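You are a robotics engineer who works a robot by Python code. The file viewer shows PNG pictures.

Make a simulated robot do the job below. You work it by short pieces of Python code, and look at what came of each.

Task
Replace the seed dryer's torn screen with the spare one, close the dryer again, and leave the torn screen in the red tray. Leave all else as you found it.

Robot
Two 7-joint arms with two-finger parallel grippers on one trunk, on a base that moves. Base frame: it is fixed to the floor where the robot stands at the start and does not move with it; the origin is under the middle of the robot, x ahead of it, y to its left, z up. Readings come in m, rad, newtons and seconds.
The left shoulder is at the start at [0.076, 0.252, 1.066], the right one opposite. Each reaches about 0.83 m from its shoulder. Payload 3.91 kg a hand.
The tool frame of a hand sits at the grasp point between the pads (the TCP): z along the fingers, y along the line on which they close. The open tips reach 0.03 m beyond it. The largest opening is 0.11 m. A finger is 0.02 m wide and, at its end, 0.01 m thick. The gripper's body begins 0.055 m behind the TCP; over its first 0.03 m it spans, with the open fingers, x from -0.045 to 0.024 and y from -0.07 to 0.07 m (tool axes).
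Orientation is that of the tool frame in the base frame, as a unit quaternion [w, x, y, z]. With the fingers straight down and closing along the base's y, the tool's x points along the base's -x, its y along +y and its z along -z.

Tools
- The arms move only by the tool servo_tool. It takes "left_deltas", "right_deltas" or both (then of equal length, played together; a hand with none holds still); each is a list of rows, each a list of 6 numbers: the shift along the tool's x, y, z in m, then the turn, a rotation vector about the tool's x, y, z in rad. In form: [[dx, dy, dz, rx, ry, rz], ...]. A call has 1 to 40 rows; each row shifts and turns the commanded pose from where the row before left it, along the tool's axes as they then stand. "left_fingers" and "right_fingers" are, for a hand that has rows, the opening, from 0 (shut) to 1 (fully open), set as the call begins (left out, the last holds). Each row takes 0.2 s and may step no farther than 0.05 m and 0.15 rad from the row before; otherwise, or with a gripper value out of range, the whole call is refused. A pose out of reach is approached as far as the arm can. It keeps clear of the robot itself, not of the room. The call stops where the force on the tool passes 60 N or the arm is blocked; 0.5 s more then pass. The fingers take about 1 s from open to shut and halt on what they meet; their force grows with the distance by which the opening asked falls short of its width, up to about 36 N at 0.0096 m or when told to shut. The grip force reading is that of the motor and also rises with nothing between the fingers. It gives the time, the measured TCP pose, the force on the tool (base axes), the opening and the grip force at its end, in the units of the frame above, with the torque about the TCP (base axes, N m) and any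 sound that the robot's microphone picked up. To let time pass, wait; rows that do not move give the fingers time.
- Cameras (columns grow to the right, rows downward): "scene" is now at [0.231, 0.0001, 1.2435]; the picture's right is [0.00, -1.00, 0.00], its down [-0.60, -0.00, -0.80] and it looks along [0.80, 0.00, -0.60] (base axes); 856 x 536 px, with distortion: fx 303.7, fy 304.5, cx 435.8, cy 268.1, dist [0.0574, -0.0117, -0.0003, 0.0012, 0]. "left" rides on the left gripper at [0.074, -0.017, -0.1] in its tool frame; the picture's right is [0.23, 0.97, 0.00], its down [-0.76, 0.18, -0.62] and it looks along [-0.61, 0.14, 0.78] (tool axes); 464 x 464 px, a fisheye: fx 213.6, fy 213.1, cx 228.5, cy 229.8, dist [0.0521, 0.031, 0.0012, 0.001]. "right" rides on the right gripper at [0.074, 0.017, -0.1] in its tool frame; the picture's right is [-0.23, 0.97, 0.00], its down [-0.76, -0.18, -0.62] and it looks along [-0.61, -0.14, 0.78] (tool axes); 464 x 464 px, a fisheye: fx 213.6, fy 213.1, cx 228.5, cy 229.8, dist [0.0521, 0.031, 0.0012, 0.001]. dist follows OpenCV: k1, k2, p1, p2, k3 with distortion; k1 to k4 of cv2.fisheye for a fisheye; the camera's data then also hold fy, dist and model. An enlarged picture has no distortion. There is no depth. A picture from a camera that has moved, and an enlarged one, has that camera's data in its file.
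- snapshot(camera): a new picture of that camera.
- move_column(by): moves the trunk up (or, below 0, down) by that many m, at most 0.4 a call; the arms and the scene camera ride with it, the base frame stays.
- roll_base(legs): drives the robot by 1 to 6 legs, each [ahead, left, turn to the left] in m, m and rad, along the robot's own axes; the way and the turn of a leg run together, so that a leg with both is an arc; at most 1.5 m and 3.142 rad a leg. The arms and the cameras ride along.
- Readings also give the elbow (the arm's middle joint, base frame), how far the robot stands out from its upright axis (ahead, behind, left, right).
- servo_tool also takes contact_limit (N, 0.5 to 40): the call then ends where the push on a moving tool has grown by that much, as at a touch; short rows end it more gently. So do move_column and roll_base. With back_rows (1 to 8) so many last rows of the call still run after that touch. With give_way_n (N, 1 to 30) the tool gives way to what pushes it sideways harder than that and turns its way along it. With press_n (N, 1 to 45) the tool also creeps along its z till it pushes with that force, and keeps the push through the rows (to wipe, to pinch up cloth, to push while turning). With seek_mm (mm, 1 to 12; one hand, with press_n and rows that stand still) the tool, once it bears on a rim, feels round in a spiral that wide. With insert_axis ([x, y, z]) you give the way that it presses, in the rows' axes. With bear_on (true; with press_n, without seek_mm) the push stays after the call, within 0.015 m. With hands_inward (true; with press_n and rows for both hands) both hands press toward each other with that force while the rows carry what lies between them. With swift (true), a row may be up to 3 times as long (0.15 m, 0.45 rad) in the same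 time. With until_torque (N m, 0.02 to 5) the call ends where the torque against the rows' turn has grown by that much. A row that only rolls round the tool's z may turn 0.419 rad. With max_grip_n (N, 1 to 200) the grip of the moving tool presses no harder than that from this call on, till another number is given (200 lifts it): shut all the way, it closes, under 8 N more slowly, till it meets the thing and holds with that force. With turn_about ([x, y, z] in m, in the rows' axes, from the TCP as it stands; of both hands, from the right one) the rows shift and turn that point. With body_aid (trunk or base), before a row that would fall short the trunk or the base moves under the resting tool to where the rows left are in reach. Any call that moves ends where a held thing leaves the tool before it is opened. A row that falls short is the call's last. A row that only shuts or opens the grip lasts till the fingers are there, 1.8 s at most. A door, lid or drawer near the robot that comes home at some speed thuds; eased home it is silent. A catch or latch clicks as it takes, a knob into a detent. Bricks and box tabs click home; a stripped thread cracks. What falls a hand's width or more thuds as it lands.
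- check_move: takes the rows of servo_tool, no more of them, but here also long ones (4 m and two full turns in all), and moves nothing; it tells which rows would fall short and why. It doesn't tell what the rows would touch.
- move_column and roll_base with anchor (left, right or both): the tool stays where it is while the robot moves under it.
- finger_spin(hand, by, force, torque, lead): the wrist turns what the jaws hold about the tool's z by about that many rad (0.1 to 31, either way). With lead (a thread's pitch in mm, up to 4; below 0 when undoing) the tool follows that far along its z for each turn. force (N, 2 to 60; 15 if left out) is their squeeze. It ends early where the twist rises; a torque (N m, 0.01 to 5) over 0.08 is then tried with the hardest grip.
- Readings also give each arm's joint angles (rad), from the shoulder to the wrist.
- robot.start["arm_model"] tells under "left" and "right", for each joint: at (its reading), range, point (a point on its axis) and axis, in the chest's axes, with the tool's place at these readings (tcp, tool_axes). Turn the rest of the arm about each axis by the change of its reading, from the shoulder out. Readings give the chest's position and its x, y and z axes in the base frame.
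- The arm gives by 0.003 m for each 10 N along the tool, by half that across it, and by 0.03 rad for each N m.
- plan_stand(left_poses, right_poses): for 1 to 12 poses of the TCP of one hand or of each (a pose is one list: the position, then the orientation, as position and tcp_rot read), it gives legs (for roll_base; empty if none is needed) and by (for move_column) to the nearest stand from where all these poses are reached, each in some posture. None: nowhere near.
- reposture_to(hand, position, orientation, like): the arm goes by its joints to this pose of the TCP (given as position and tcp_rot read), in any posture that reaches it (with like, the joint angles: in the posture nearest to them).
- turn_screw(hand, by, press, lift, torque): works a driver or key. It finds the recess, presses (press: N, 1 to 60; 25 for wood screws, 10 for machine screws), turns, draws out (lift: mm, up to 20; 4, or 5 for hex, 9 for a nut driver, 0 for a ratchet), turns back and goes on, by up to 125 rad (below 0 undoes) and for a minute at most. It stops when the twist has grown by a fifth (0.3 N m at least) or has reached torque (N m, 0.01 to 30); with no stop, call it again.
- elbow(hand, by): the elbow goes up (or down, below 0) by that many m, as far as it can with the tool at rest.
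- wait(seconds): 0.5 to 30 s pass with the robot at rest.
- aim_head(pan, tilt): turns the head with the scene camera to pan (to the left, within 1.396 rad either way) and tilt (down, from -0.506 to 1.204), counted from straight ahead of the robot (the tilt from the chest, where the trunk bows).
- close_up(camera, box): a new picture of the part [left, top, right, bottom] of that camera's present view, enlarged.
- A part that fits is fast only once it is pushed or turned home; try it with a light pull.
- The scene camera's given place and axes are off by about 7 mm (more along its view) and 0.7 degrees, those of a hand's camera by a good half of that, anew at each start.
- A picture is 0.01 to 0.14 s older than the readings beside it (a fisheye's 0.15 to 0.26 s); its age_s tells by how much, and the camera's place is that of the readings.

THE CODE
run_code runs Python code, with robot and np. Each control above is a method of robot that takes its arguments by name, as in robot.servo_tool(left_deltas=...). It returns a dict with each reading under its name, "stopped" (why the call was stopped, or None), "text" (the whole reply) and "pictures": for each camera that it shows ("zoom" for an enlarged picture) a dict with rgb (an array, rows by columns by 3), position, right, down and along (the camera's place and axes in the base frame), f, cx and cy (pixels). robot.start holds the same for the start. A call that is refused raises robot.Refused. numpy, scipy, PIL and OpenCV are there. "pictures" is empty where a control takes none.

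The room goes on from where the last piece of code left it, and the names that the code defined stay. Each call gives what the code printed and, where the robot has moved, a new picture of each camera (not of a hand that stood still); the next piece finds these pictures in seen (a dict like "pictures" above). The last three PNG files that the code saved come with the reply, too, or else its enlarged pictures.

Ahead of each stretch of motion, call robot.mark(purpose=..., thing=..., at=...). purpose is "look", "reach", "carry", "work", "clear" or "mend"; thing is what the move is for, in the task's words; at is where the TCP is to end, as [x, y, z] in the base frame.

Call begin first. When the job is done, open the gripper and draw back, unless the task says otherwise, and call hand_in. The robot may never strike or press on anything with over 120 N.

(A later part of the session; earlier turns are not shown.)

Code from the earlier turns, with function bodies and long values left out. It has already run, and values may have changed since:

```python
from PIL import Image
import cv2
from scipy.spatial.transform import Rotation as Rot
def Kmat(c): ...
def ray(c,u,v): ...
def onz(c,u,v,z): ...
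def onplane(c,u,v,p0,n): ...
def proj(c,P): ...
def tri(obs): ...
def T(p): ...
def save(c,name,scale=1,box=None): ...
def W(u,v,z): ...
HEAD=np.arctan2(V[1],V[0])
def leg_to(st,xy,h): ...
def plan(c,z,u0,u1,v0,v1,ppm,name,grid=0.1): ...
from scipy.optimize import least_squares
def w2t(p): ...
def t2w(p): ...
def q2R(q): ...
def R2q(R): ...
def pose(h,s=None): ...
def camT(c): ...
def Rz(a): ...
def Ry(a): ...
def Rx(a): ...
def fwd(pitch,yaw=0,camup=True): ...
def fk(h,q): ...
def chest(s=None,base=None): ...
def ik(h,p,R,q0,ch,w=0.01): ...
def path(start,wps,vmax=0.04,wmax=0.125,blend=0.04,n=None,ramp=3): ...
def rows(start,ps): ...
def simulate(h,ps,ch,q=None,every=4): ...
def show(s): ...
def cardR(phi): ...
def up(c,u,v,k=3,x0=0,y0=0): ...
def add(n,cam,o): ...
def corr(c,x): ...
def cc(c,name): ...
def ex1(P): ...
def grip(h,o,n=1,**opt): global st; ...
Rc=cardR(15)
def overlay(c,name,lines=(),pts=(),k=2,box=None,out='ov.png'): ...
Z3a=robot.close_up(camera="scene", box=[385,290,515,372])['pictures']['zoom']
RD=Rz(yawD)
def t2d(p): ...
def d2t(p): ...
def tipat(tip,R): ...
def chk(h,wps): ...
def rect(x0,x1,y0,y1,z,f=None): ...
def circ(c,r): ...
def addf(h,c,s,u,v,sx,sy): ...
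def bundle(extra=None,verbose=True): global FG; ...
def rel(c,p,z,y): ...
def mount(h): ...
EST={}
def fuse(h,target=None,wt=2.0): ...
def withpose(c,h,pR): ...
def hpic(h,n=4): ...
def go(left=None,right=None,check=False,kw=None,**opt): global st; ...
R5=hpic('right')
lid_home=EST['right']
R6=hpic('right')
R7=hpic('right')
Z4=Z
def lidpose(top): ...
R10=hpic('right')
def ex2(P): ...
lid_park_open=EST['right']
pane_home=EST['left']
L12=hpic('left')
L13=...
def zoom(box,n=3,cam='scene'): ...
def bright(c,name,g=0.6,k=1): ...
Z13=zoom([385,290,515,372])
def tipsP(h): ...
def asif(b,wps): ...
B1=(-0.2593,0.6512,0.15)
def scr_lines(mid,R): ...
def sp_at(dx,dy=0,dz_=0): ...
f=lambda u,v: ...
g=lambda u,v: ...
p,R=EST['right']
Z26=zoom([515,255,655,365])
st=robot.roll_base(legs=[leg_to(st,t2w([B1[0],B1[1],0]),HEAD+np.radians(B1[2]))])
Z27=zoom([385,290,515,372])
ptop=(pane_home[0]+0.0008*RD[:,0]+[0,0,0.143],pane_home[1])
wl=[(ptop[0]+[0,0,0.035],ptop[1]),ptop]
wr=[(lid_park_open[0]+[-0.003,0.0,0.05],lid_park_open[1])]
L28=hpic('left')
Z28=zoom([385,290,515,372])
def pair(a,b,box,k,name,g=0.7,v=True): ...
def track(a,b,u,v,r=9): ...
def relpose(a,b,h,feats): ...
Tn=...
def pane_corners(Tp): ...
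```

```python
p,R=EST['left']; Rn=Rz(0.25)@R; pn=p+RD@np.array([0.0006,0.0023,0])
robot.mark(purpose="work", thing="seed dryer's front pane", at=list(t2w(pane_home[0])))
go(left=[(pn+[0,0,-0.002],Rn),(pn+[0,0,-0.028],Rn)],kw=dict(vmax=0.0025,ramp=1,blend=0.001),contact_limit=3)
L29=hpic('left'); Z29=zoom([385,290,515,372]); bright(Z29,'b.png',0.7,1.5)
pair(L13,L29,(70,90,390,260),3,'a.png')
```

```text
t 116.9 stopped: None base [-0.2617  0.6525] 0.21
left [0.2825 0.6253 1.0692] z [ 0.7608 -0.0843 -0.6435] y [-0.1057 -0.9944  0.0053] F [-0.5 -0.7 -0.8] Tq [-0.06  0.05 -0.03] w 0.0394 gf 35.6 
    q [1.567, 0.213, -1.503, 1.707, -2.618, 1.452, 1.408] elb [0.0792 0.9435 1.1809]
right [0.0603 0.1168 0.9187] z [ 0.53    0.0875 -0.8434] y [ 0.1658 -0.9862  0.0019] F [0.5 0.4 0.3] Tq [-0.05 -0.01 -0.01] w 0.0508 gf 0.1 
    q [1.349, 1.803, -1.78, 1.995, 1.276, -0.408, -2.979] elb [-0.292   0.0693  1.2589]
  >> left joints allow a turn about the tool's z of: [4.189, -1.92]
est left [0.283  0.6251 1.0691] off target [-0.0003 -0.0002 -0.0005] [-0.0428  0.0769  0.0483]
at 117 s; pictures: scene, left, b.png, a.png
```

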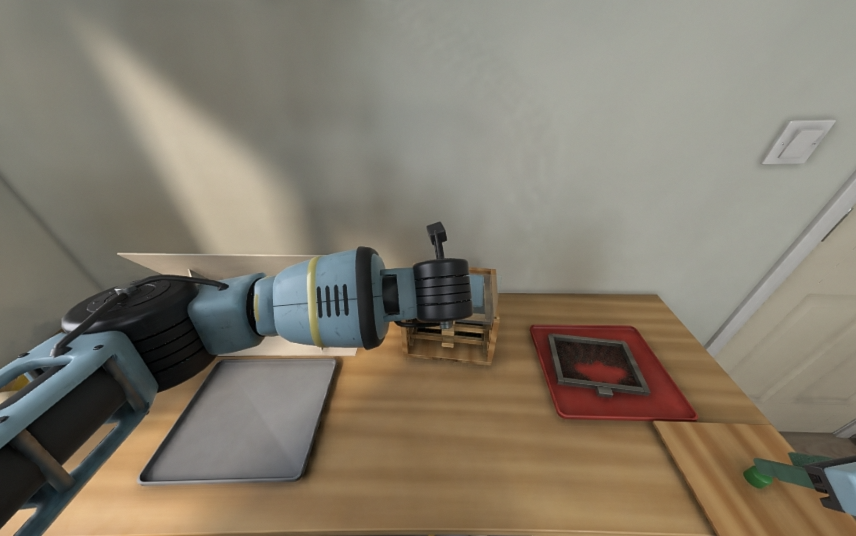

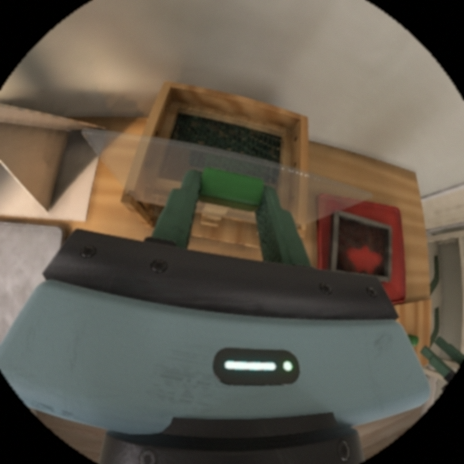

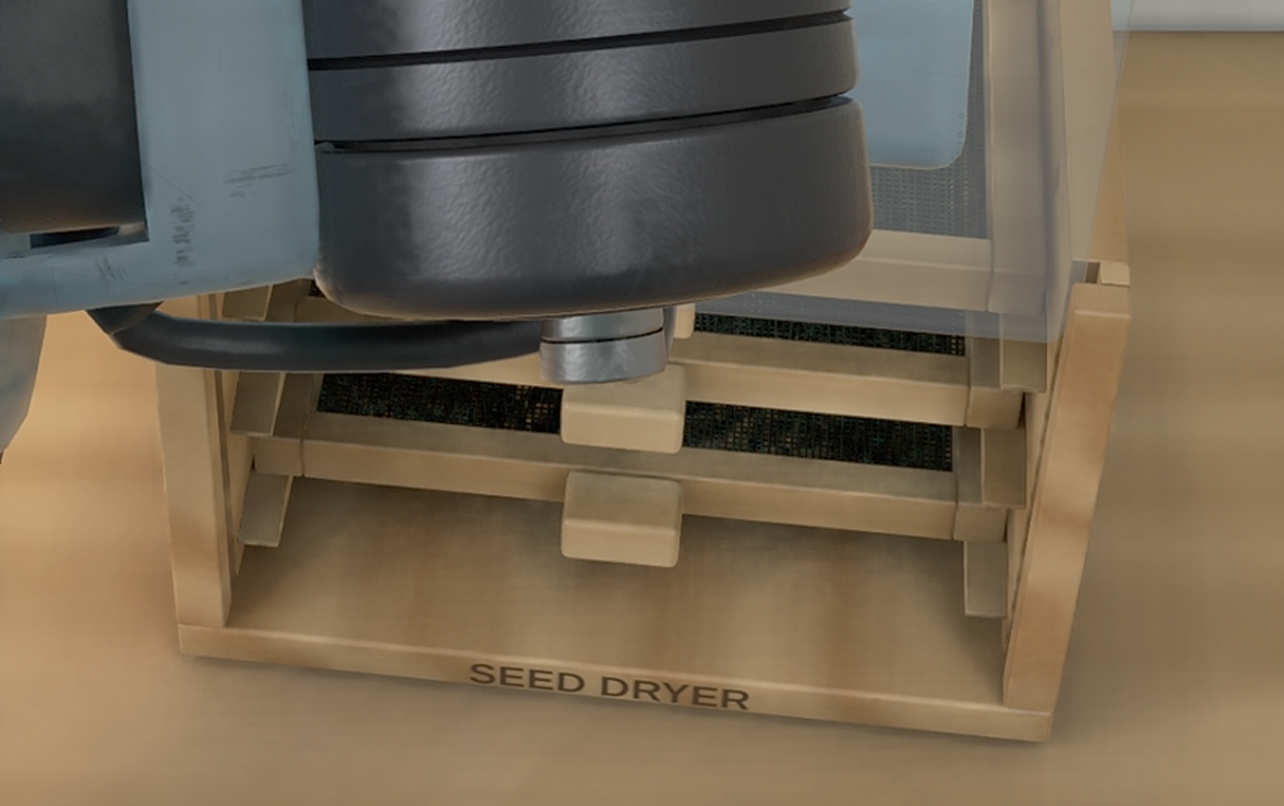

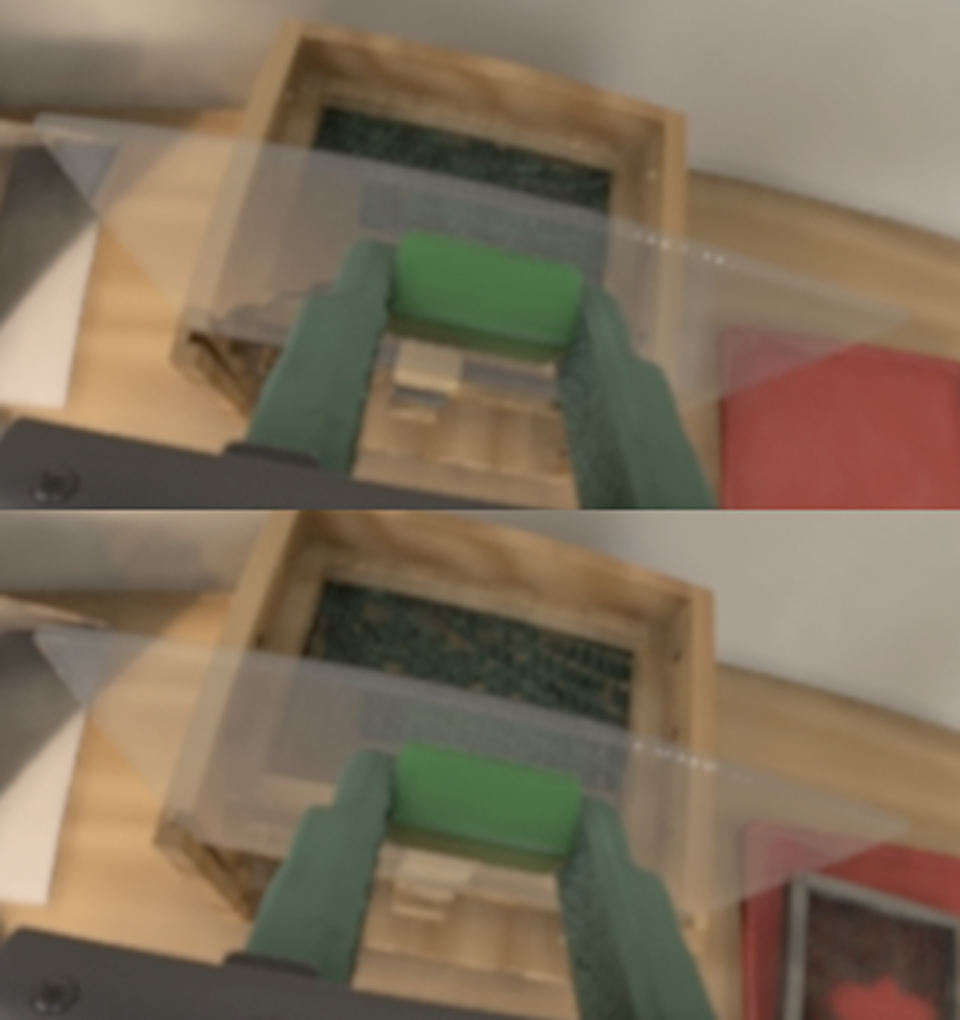

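```python
p,R=EST['left']; zb=pane_home[0][2]
ps=path(EST['left'],[([p[0],p[1],zb+0.007],R)],vmax=0.005,ramp=1)
ps+=path(ps[-1],[([p[0],p[1],zb-0.005],R)],vmax=0.0015,ramp=1)
st=robot.servo_tool(left_deltas=rows(EST['left'],ps),contact_limit=4.5); show(st); fuse('left'); print(EST['left'][0],pane_home[0])
L30=hpic('left'); pair(L12,L30,(55,90,400,260),3,'a.png')
```

```text
t 123.6 stopped: stopped in row 31 (left hand): the force on the tool changed by as much as was asked; the commanded pose now lies on the row's line, as far along as the tool got base [-0.2617  0.6525] 0.21
left [0.2828 0.6253 0.9568] z [ 0.762  -0.0847 -0.642 ] y [-0.1078 -0.9942  0.0033] F [-0.   0.3  0.9] Tq [-0.05  0.02 -0.02] w 0.0394 gf 36.2 
    q [1.449, 0.187, -1.689, 1.581, -2.78, 1.279, 1.553] elb [0.0691 0.938  1.1393]
right [0.0601 0.1168 0.9187] z [ 0.5272  0.0852 -0.8455] y [ 0.1637 -0.9865  0.0026] F [ 0.3 -0.3 -0.3] Tq [0.01 0.02 0.  ] w 0.0508 gf 0.1 
    q [1.347, 1.803, -1.782, 1.995, 1.276, -0.408, -2.979] elb [-0.292   0.0693  1.2589]
  >> left joints allow a turn about the tool's z of: [5.236, -1.571]
  >> stopped in row 31 (left hand): the force on the tool changed by as much as was asked; the commanded pose now lies on the row's line, as far along as the tool got
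[0.2823 0.6255 0.9558] [0.2812 0.6245 0.9546]
at 124 s; pictures: scene, left, a.png
```

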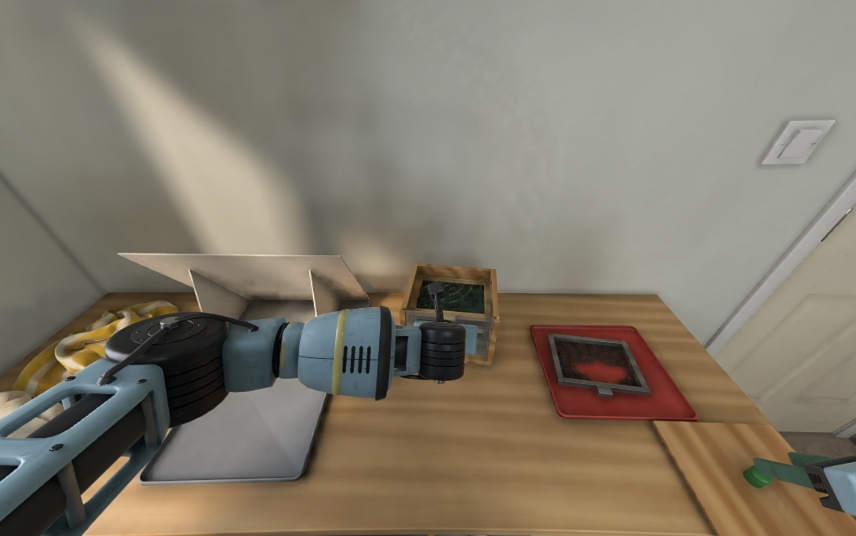

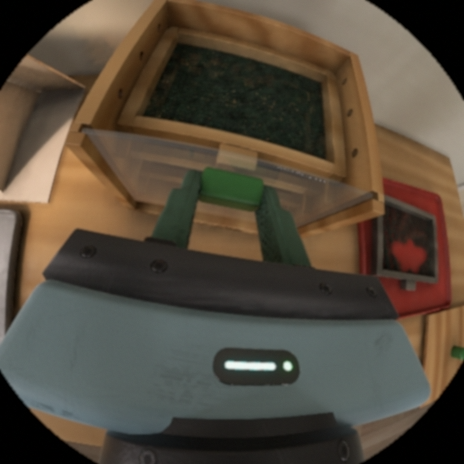

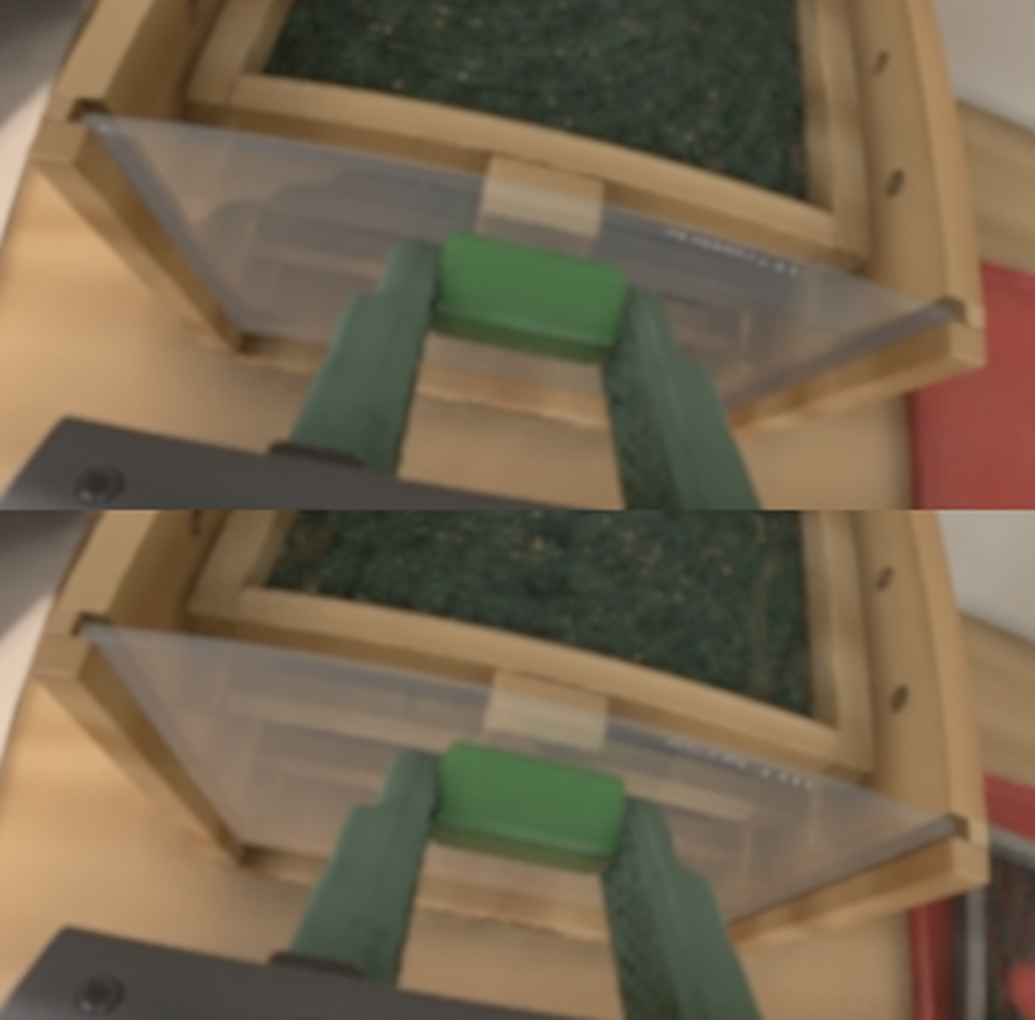

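```python
robot.mark(purpose="clear", thing="seed dryer's front pane", at=list(t2w(EST['left'][0]-0.05*RD[:,0])))
grip('left',0.56); fuse('left',EST['left'],1)
p,R=EST['left']
Gk=(np.array([0.3655,1.0495,1.074]),Rz(180)@Rc)
wl=[(p-0.055*RD[:,0]+[0,0,0.03],R),([0.23,0.92,1.12],Rot.from_matrix([Gk[1],R]).mean().as_matrix()),(Gk[0]-0.075*Gk[1][:,2],Gk[1])]
Gl2=(lid_park_open[0]+[0,-0.0006,0],lid_park_open[1])
wr=[Gl2]
go(left=wl,right=wr,check=True,kw=dict(blend=0.025))
robot.mark(purpose="reach", thing="seed dryer's lid", at=list(t2w(Gl2[0])))
go(left=wl,right=wr,kw=dict(blend=0.025))
R31=hpic('right'); pair(R10,R31,(90,70,390,290),2,'a.png',v=False)
Z31=zoom([385,255,515,372]); bright(Z31,'b.png',0.7,1.5)
```

```text
t 124.2 stopped: None base [-0.2617  0.6525] 0.21
left [0.2827 0.626  0.9553] z [ 0.762  -0.0847 -0.642 ] y [-0.1078 -0.9942  0.0033] F [-0.4  0.1 -0.3] Tq [-0.    0.01 -0.02] w 0.0612 gf 0.0 
    q [1.449, 0.19, -1.689, 1.585, -2.78, 1.278, 1.553] elb [0.0676 0.9361 1.1384]
right [0.0602 0.1169 0.9188] z [ 0.5286  0.0861 -0.8445] y [ 0.1639 -0.9865  0.002 ] F [0.3 0.5 0.3] Tq [0.02 0.01 0.01] w 0.0508 gf 0.1 
    q [1.347, 1.803, -1.782, 1.995, 1.276, -0.408, -2.979] elb [-0.292   0.0693  1.2589]
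  >> left joints allow a turn about the tool's z of: [5.236, -1.571]
19 rows: every row is in reach
t 128.4 stopped: None base [-0.2617  0.6525] 0.21
left [0.3294 1.0305 1.1386] z [ 0.4824  0.2576 -0.8372] y [ 0.8666 -0.0011  0.499 ] F [-0.8  0.5  0. ] Tq [ 0.   -0.01  0.01] w 0.0612 gf 0.1 
    q [1.553, 0.867, -1.103, 1.592, -2.238, 1.613, 2.217] elb [-0.0103  1.1405  1.2086]
right [0.0635 0.116  0.8713] z [ 0.5286  0.0861 -0.8445] y [ 0.1639 -0.9865  0.002 ] F [ 0.5  0.2 -0.2] Tq [-0.03 -0.04  0.01] w 0.0508 gf 0.0 
    q [1.312, 1.7, -1.878, 1.902, 1.101, -0.284, -2.815] elb [-0.2612  0.0649  1.2423]
  >> left joints allow a turn about the tool's z of: [5.411, -1.222]
  >> right joints allow a turn about the tool's z of: [5.934, -0.175]
est left [0.3298 1.0298 1.137 ] off target [ 0.0005 -0.0003  0.0003] [ 0.0019 -0.0021 -0.0572]
est right [0.0629 0.1157 0.8704] off target [0.0004 0.0001 0.0005] [ 0.0751 -0.0553  0.0039]
at 128 s; pictures: scene, right, left, a.png, b.png
```

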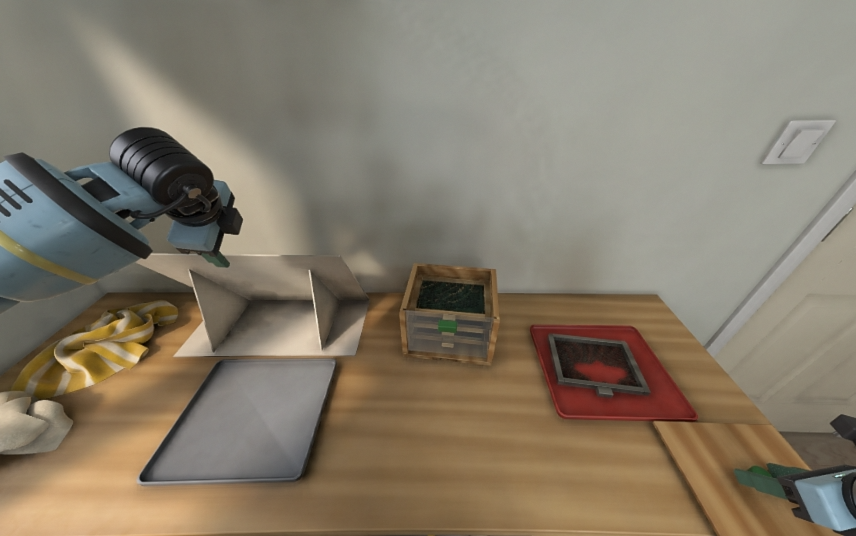

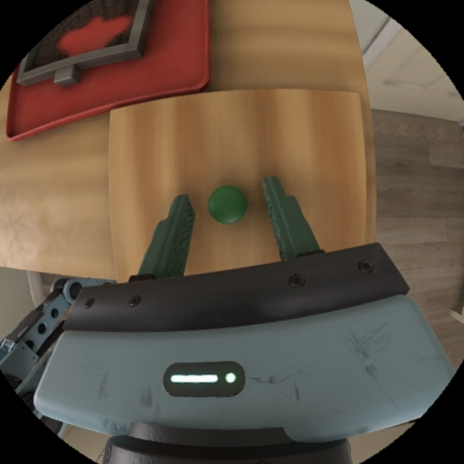

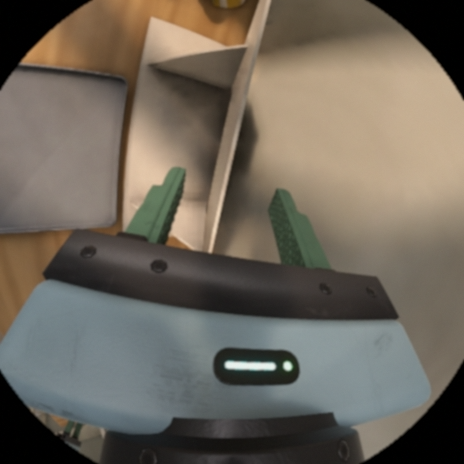

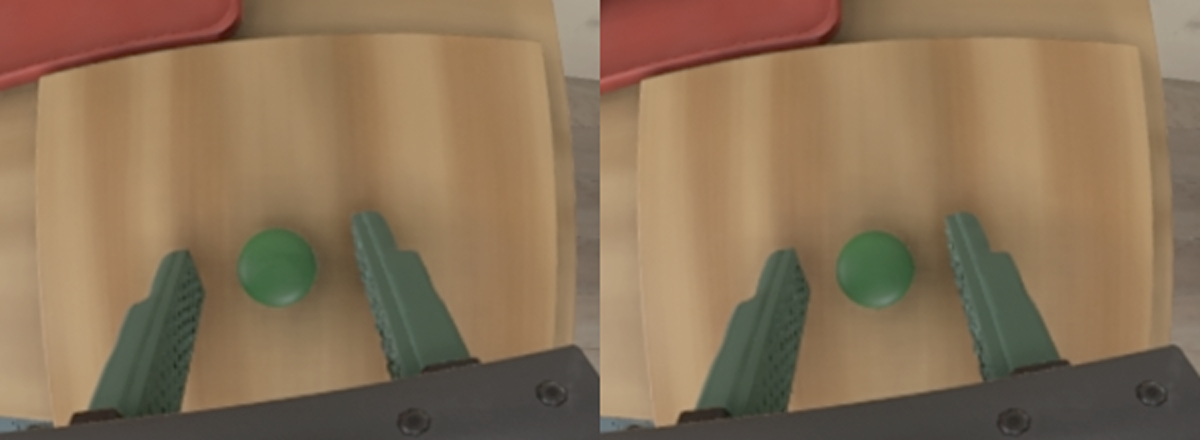

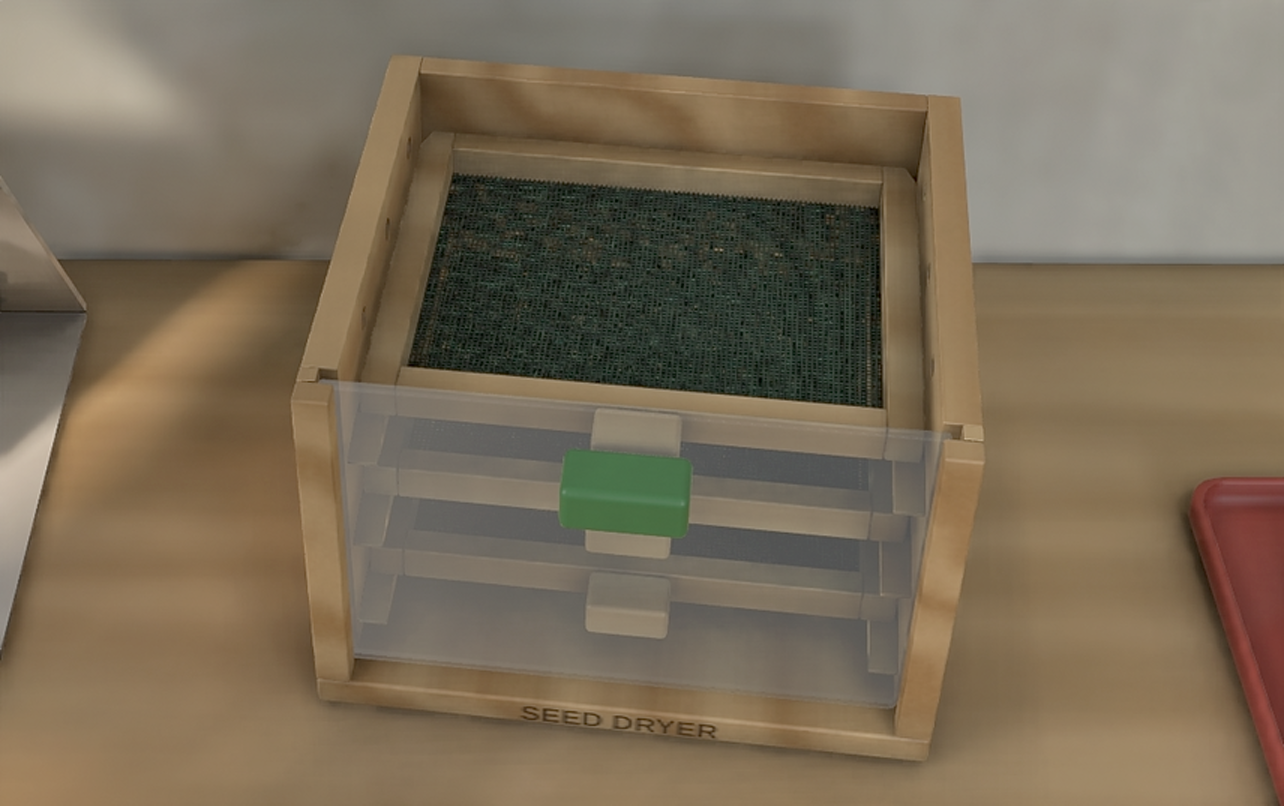

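```python
grip('right',0.0); fuse('right',EST['right'],3)
p,R=EST['right']
wr=[(p+[0,0.003,0.06],R),(lid_home[0]+[-0.05,-0.22,0.05],Rz(3)@lid_home[1]),(lid_home[0]+[0,0,0.03],lid_home[1])]
P=go(right=wr,check=True,kw=dict(vmax=0.035,blend=0.025))
if 0.02<st['right_gripper_width']<0.03 and 'every' in robot.check_move(right_deltas=rows(EST['right'],P['right']))['text']:
    robot.mark(purpose="carry", thing="seed dryer's lid", at=list(t2w(lid_home[0])))
    go(right=wr,kw=dict(vmax=0.035,blend=0.025))
    R32=hpic('right'); pair(R7,R32,(0,60,464,310),2,'a.png')
    Z32=zoom([385,280,515,372]); pair(Z4,Z32,(50,0,800,290),1.7,'b.png')
```

```text
t 129.1 stopped: None base [-0.2617  0.6525] 0.21
left [0.3293 1.0305 1.1382] z [ 0.4865  0.2596 -0.8342] y [ 0.8642 -0.0023  0.5032] F [ 0.6 -0.5  0.2] Tq [-0.02 -0.01  0.02] w 0.0612 gf 0.0 
    q [1.553, 0.867, -1.103, 1.593, -2.238, 1.611, 2.215] elb [-0.0125  1.1402  1.2096]
right [0.0635 0.116  0.8713] z [ 0.5286  0.0861 -0.8445] y [ 0.1639 -0.9865  0.002 ] F [0.  0.  0.6] Tq [-0.08 -0.06 -0.07] w 0.0253 gf 36.1 
    q [1.312, 1.7, -1.878, 1.902, 1.101, -0.284, -2.815] elb [-0.2612  0.0649  1.2423]
  >> right joints allow a turn about the tool's z of: [5.934, -0.175]
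22 rows: every row is in reach
t 134.0 stopped: None base [-0.2617  0.6525] 0.21
left [0.3296 1.0304 1.1382] z [ 0.4849  0.2603 -0.835 ] y [ 0.8651 -0.0023  0.5016] F [-0.1  0.2 -1.4] Tq [-0.01  0.01  0.  ] w 0.0612 gf 0.1 
    q [1.552, 0.866, -1.105, 1.592, -2.238, 1.609, 2.215] elb [-0.0125  1.1402  1.2096]
right [0.3825 0.6117 1.0451] z [ 0.5272  0.0314 -0.8492] y [ 0.0586 -0.9983 -0.0005] F [ 0.2 -0.2 -2.2] Tq [-0.04  0.02 -0.01] w 0.0253 gf 36.3 
    q [1.676, 0.19, -1.546, 1.178, 1.016, -1.225, -2.119] elb [0.0887 0.3655 1.2167]
  >> right joints allow a turn about the tool's z of: [5.76, -0.873]
est right [0.3814 0.6117 1.0434] off target [ 0.0013 -0.0001  0.001 ] [0.1    0.0802 0.2198]
at 134 s; pictures: scene, right, a.png, b.png
```

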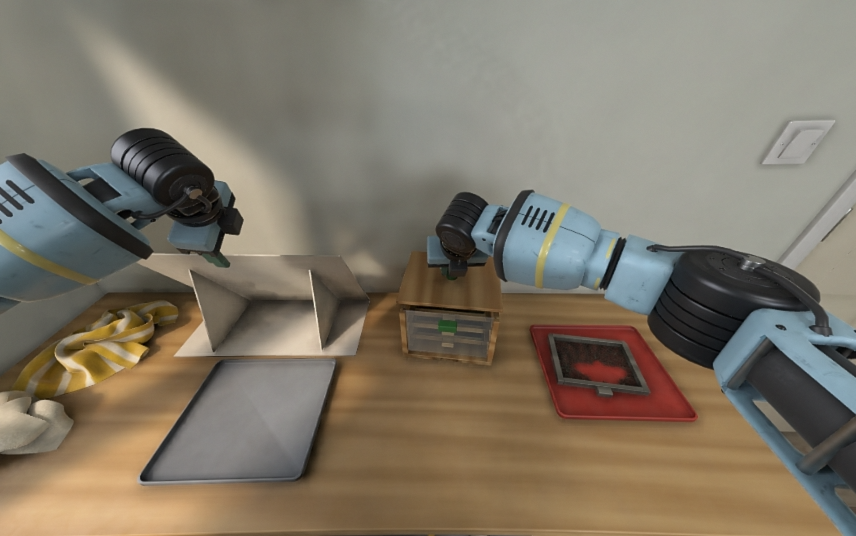

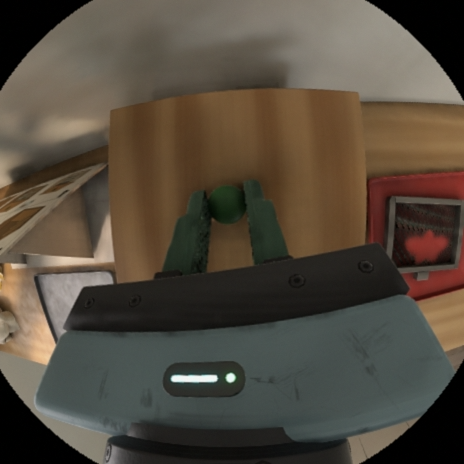

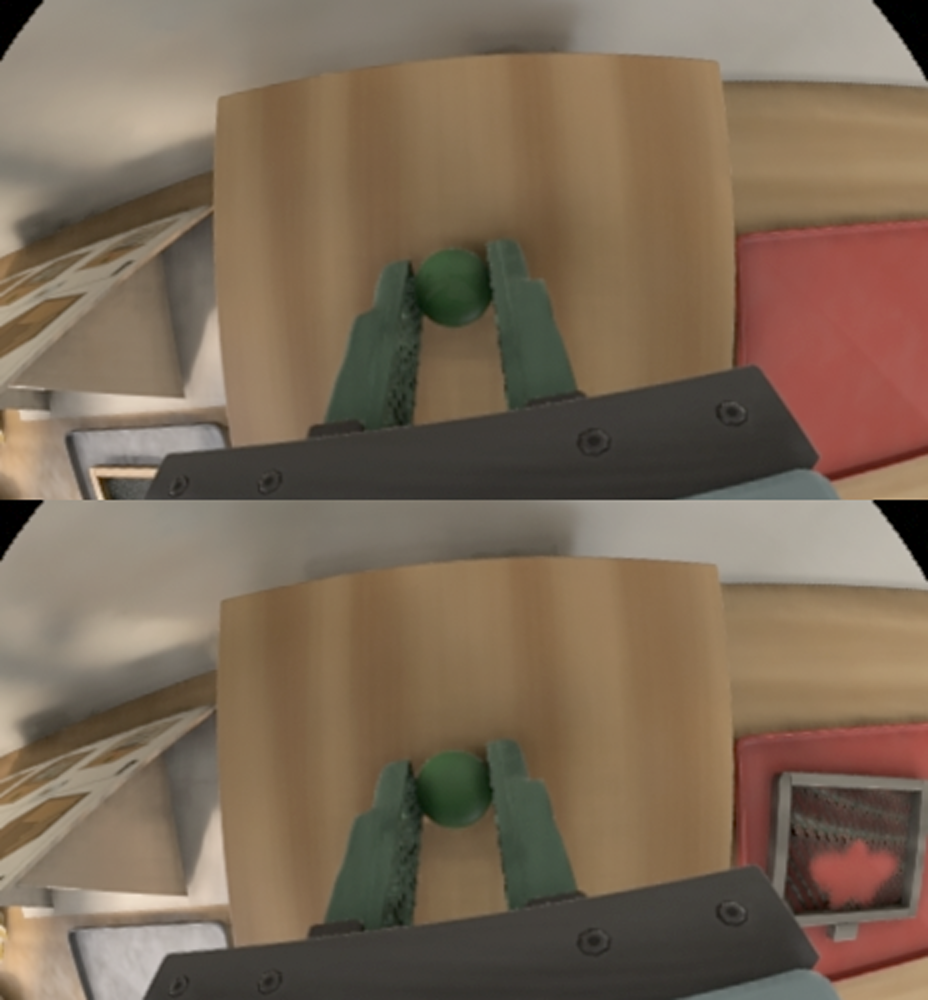

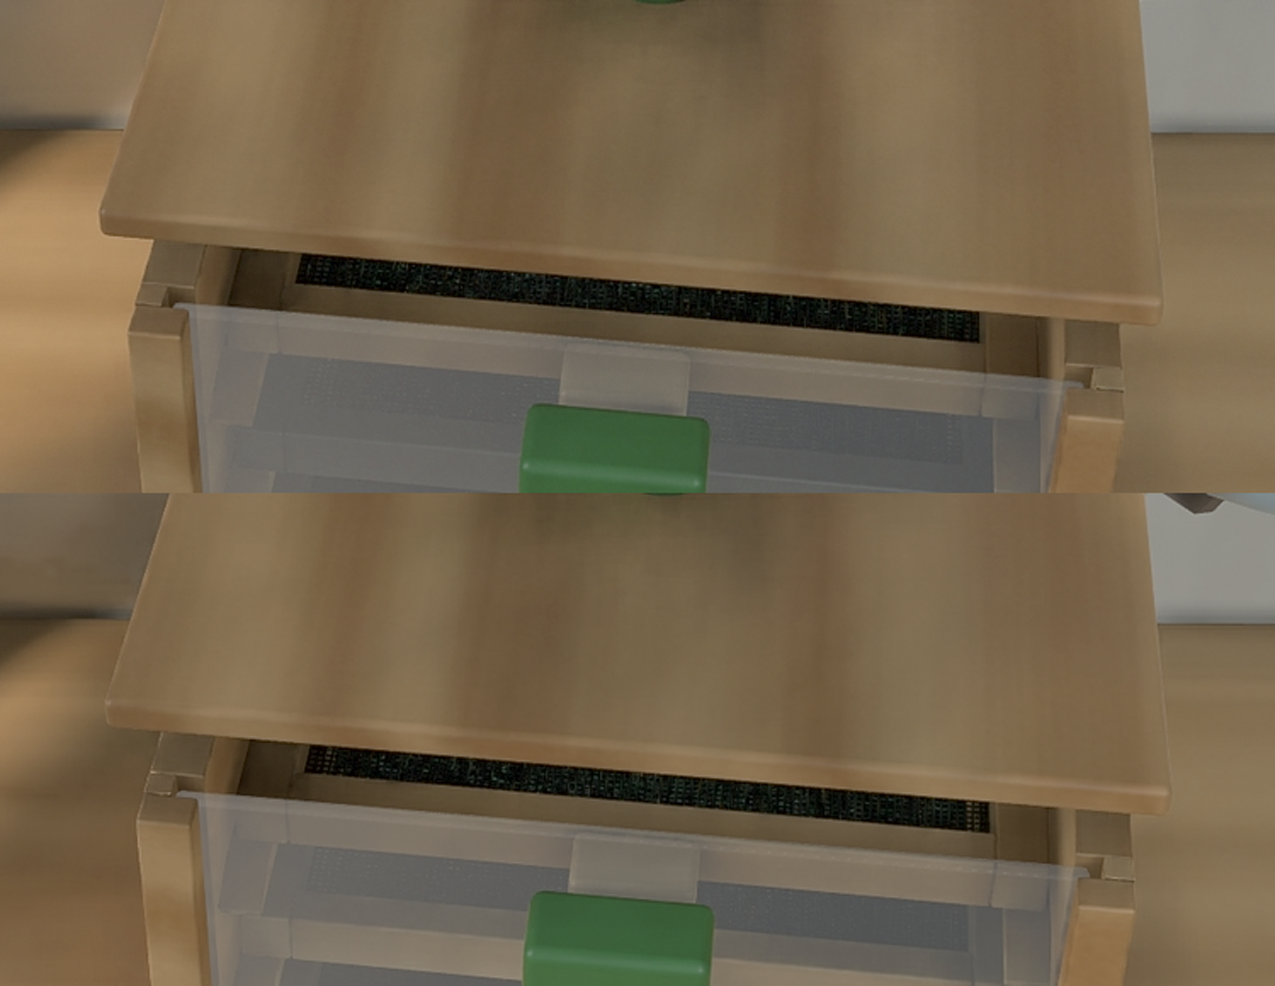

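```python
p,R=EST['right']; zb=lid_home[0][2]+0.001; R=Rz(-0.1)@R
ps=path(EST['right'],[([p[0],p[1]-0.0002,zb+0.01],R)],vmax=0.005,ramp=1)
ps+=path(ps[-1],[([p[0],p[1]-0.0002,zb-0.006],R)],vmax=0.0015,ramp=1)
st=robot.servo_tool(right_deltas=rows(EST['right'],ps),contact_limit=6); show(st); fuse('right'); print(EST['right'][0],lid_home[0])
R33=hpic('right'); pair(R6,R33,(0,60,464,310),2,'a.png')
Z33=zoom([385,290,515,372]); pair(Z3a,Z33,(40,60,800,300),1.7,'b.png')
```

```text
t 137.3 stopped: stopped in row 14 (right hand): the force on the tool changed by as much as was asked; the commanded pose now lies on the row's line, as far along as the tool got base [-0.2617  0.6525] 0.21
left [0.33   1.0299 1.1373] z [ 0.4848  0.2582 -0.8356] y [ 0.8654 -0.0035  0.5011] F [0.7 0.2 0.3] Tq [ 0.01 -0.02  0.03] w 0.0612 gf 0.0 
    q [1.552, 0.866, -1.105, 1.592, -2.238, 1.609, 2.215] elb [-0.0125  1.1402  1.2096]
right [0.3802 0.6127 1.0148] z [ 0.531   0.0202 -0.8471] y [ 0.0474 -0.9989  0.0059] F [-0.1  0.1 -1.5] Tq [-0.04 -0.07  0.07] w 0.0253 gf 36.1 
    q [1.632, 0.182, -1.564, 1.166, 0.974, -1.192, -2.093] elb [0.0835 0.3689 1.2007]
  >> right joints allow a turn about the tool's z of: [5.76, -1.047]
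  >> stopped in row 14 (right hand): the force on the tool changed by as much as was asked; the commanded pose now lies on the row's line, as far along as the tool got
[0.3801 0.6121 1.0149] [0.3802 0.6118 1.0124]
at 137 s; pictures: scene, right, a.png, b.png
```

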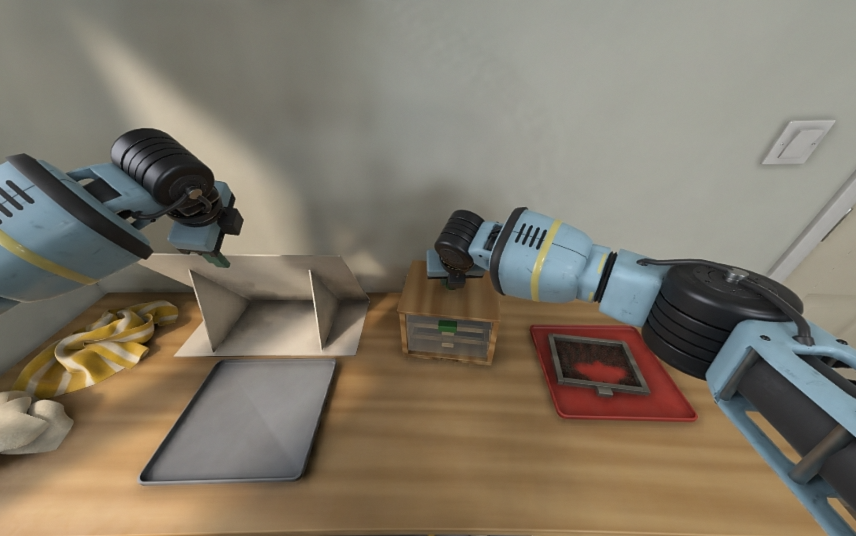

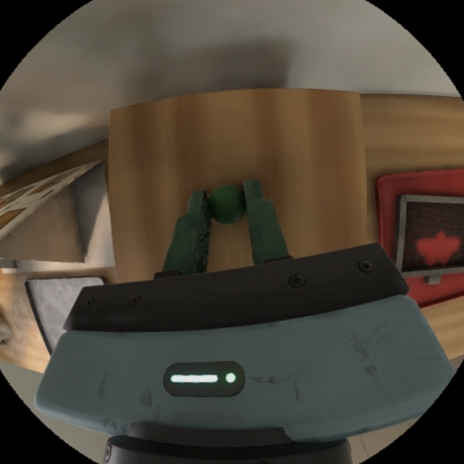

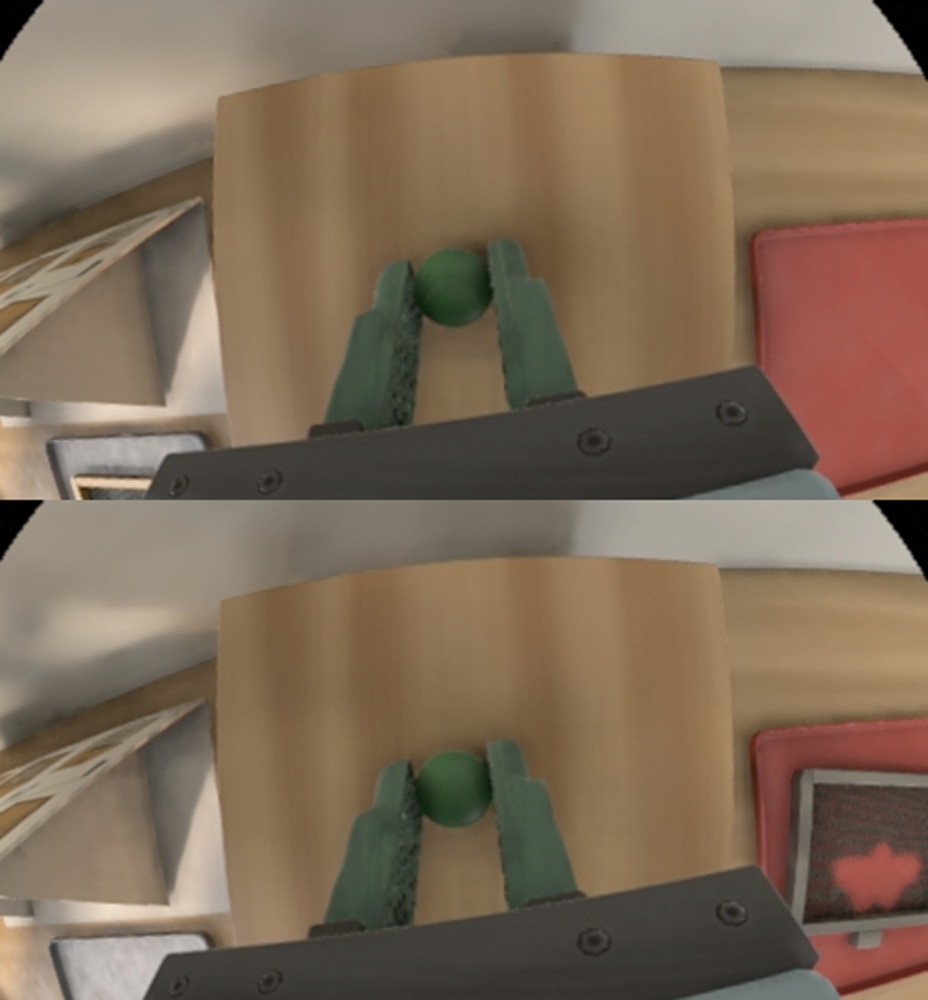

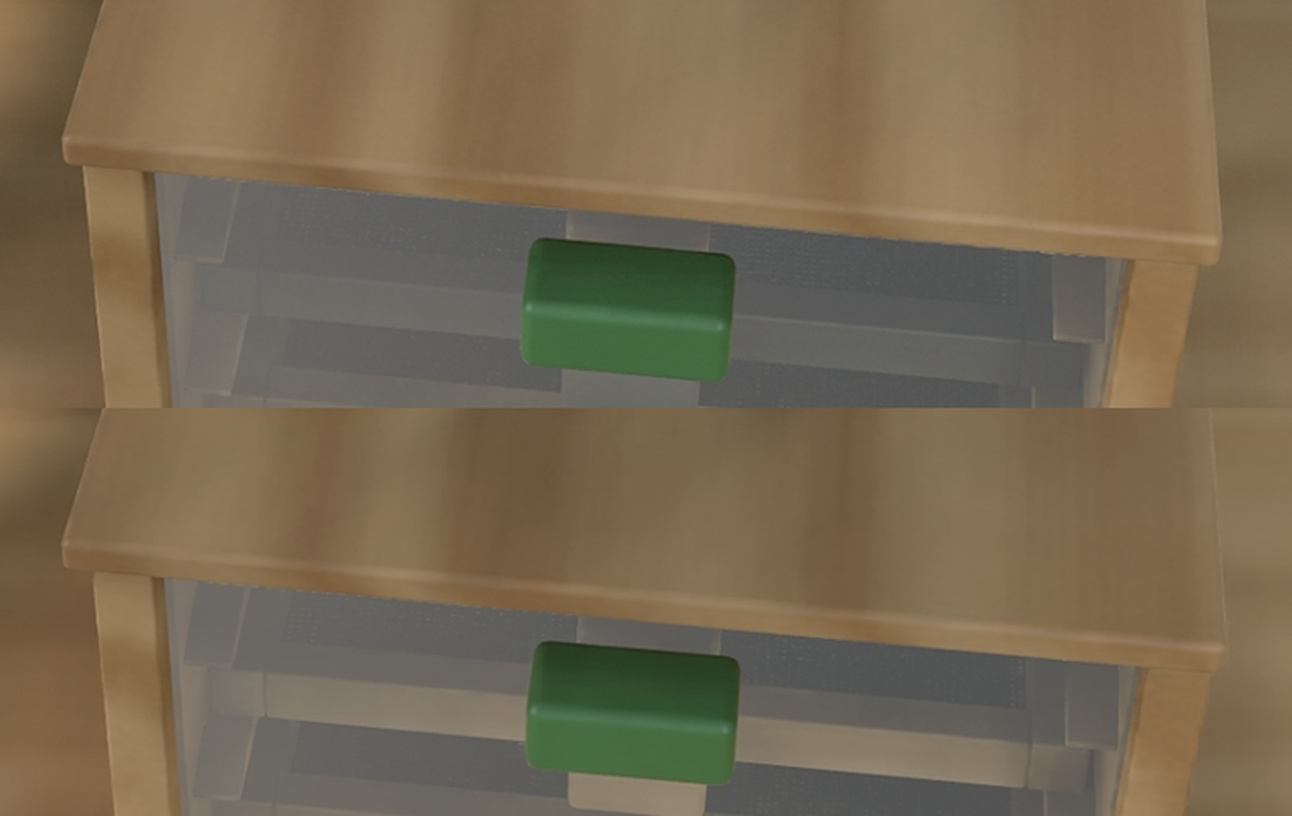

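```python
p,R=EST['right']
robot.mark(purpose="work", thing="seed dryer's lid", at=list(t2w(p+[0,-0.0013,-0.002])))
go(right=[(p+[0.0002,-0.0013,-0.002],R)],kw=dict(vmax=0.0012,ramp=1))
robot.mark(purpose="clear", thing="seed dryer's lid", at=list(t2w([0.12,0.25,1.15])))
grip('right',0.55); fuse('right',EST['right'],1)
Z34=zoom([385,290,515,372]); pair(Z3a,Z34,(40,60,800,300),1.7,'b.png')
R34=hpic('right'); pair(R5,R34,(0,60,464,310),2,'a.png')
```

```text
t 138.0 stopped: None base [-0.2617  0.6525] 0.21
left [0.3296 1.0303 1.1377] z [ 0.4869  0.2592 -0.8341] y [ 0.8642 -0.0041  0.5032] F [ 0.1  0.3 -0.3] Tq [-0.01 -0.01  0.02] w 0.0612 gf 0.1 
    q [1.552, 0.867, -1.105, 1.59, -2.238, 1.609, 2.215] elb [-0.0125  1.1402  1.2096]
right [0.38   0.6119 1.0151] z [ 0.531   0.0202 -0.8471] y [ 0.0474 -0.9989  0.0059] F [0.4 2.3 3.3] Tq [-0.08  0.02  0.01] w 0.0253 gf 36.2 
    q [1.628, 0.185, -1.564, 1.168, 0.972, -1.19, -2.093] elb [0.085  0.3665 1.201 ]
  >> right joints allow a turn about the tool's z of: [5.76, -1.047]
est right [0.3802 0.611  1.0134] off target [-0.0002  0.0001  0.0006] [-0.0212  0.0001  0.0174]
t 139.7 stopped: None base [-0.2617  0.6525] 0.21
left [0.33   1.0301 1.1375] z [ 0.4869  0.2592 -0.8341] y [ 0.8642 -0.0041  0.5032] F [0.3 0.8 0.5] Tq [-0.02 -0.01  0.03] w 0.0612 gf 0.1 
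    q [1.552, 0.867, -1.105, 1.59, -2.238, 1.609, 2.215] elb [-0.0125  1.1402  1.2096]
right [0.38   0.6119 1.0152] z [ 0.5318  0.0228 -0.8466] y [ 0.0482 -0.9988  0.0034] F [-0.3 -0.4 -0.6] Tq [-0.01 -0.02 -0.05] w 0.0599 gf 0.0 
    q [1.63, 0.185, -1.564, 1.169, 0.972, -1.192, -2.093] elb [0.085  0.3665 1.201 ]
  >> right joints allow a turn about the tool's z of: [5.76, -1.047]
at 140 s; pictures: scene, right, b.png, a.png
```

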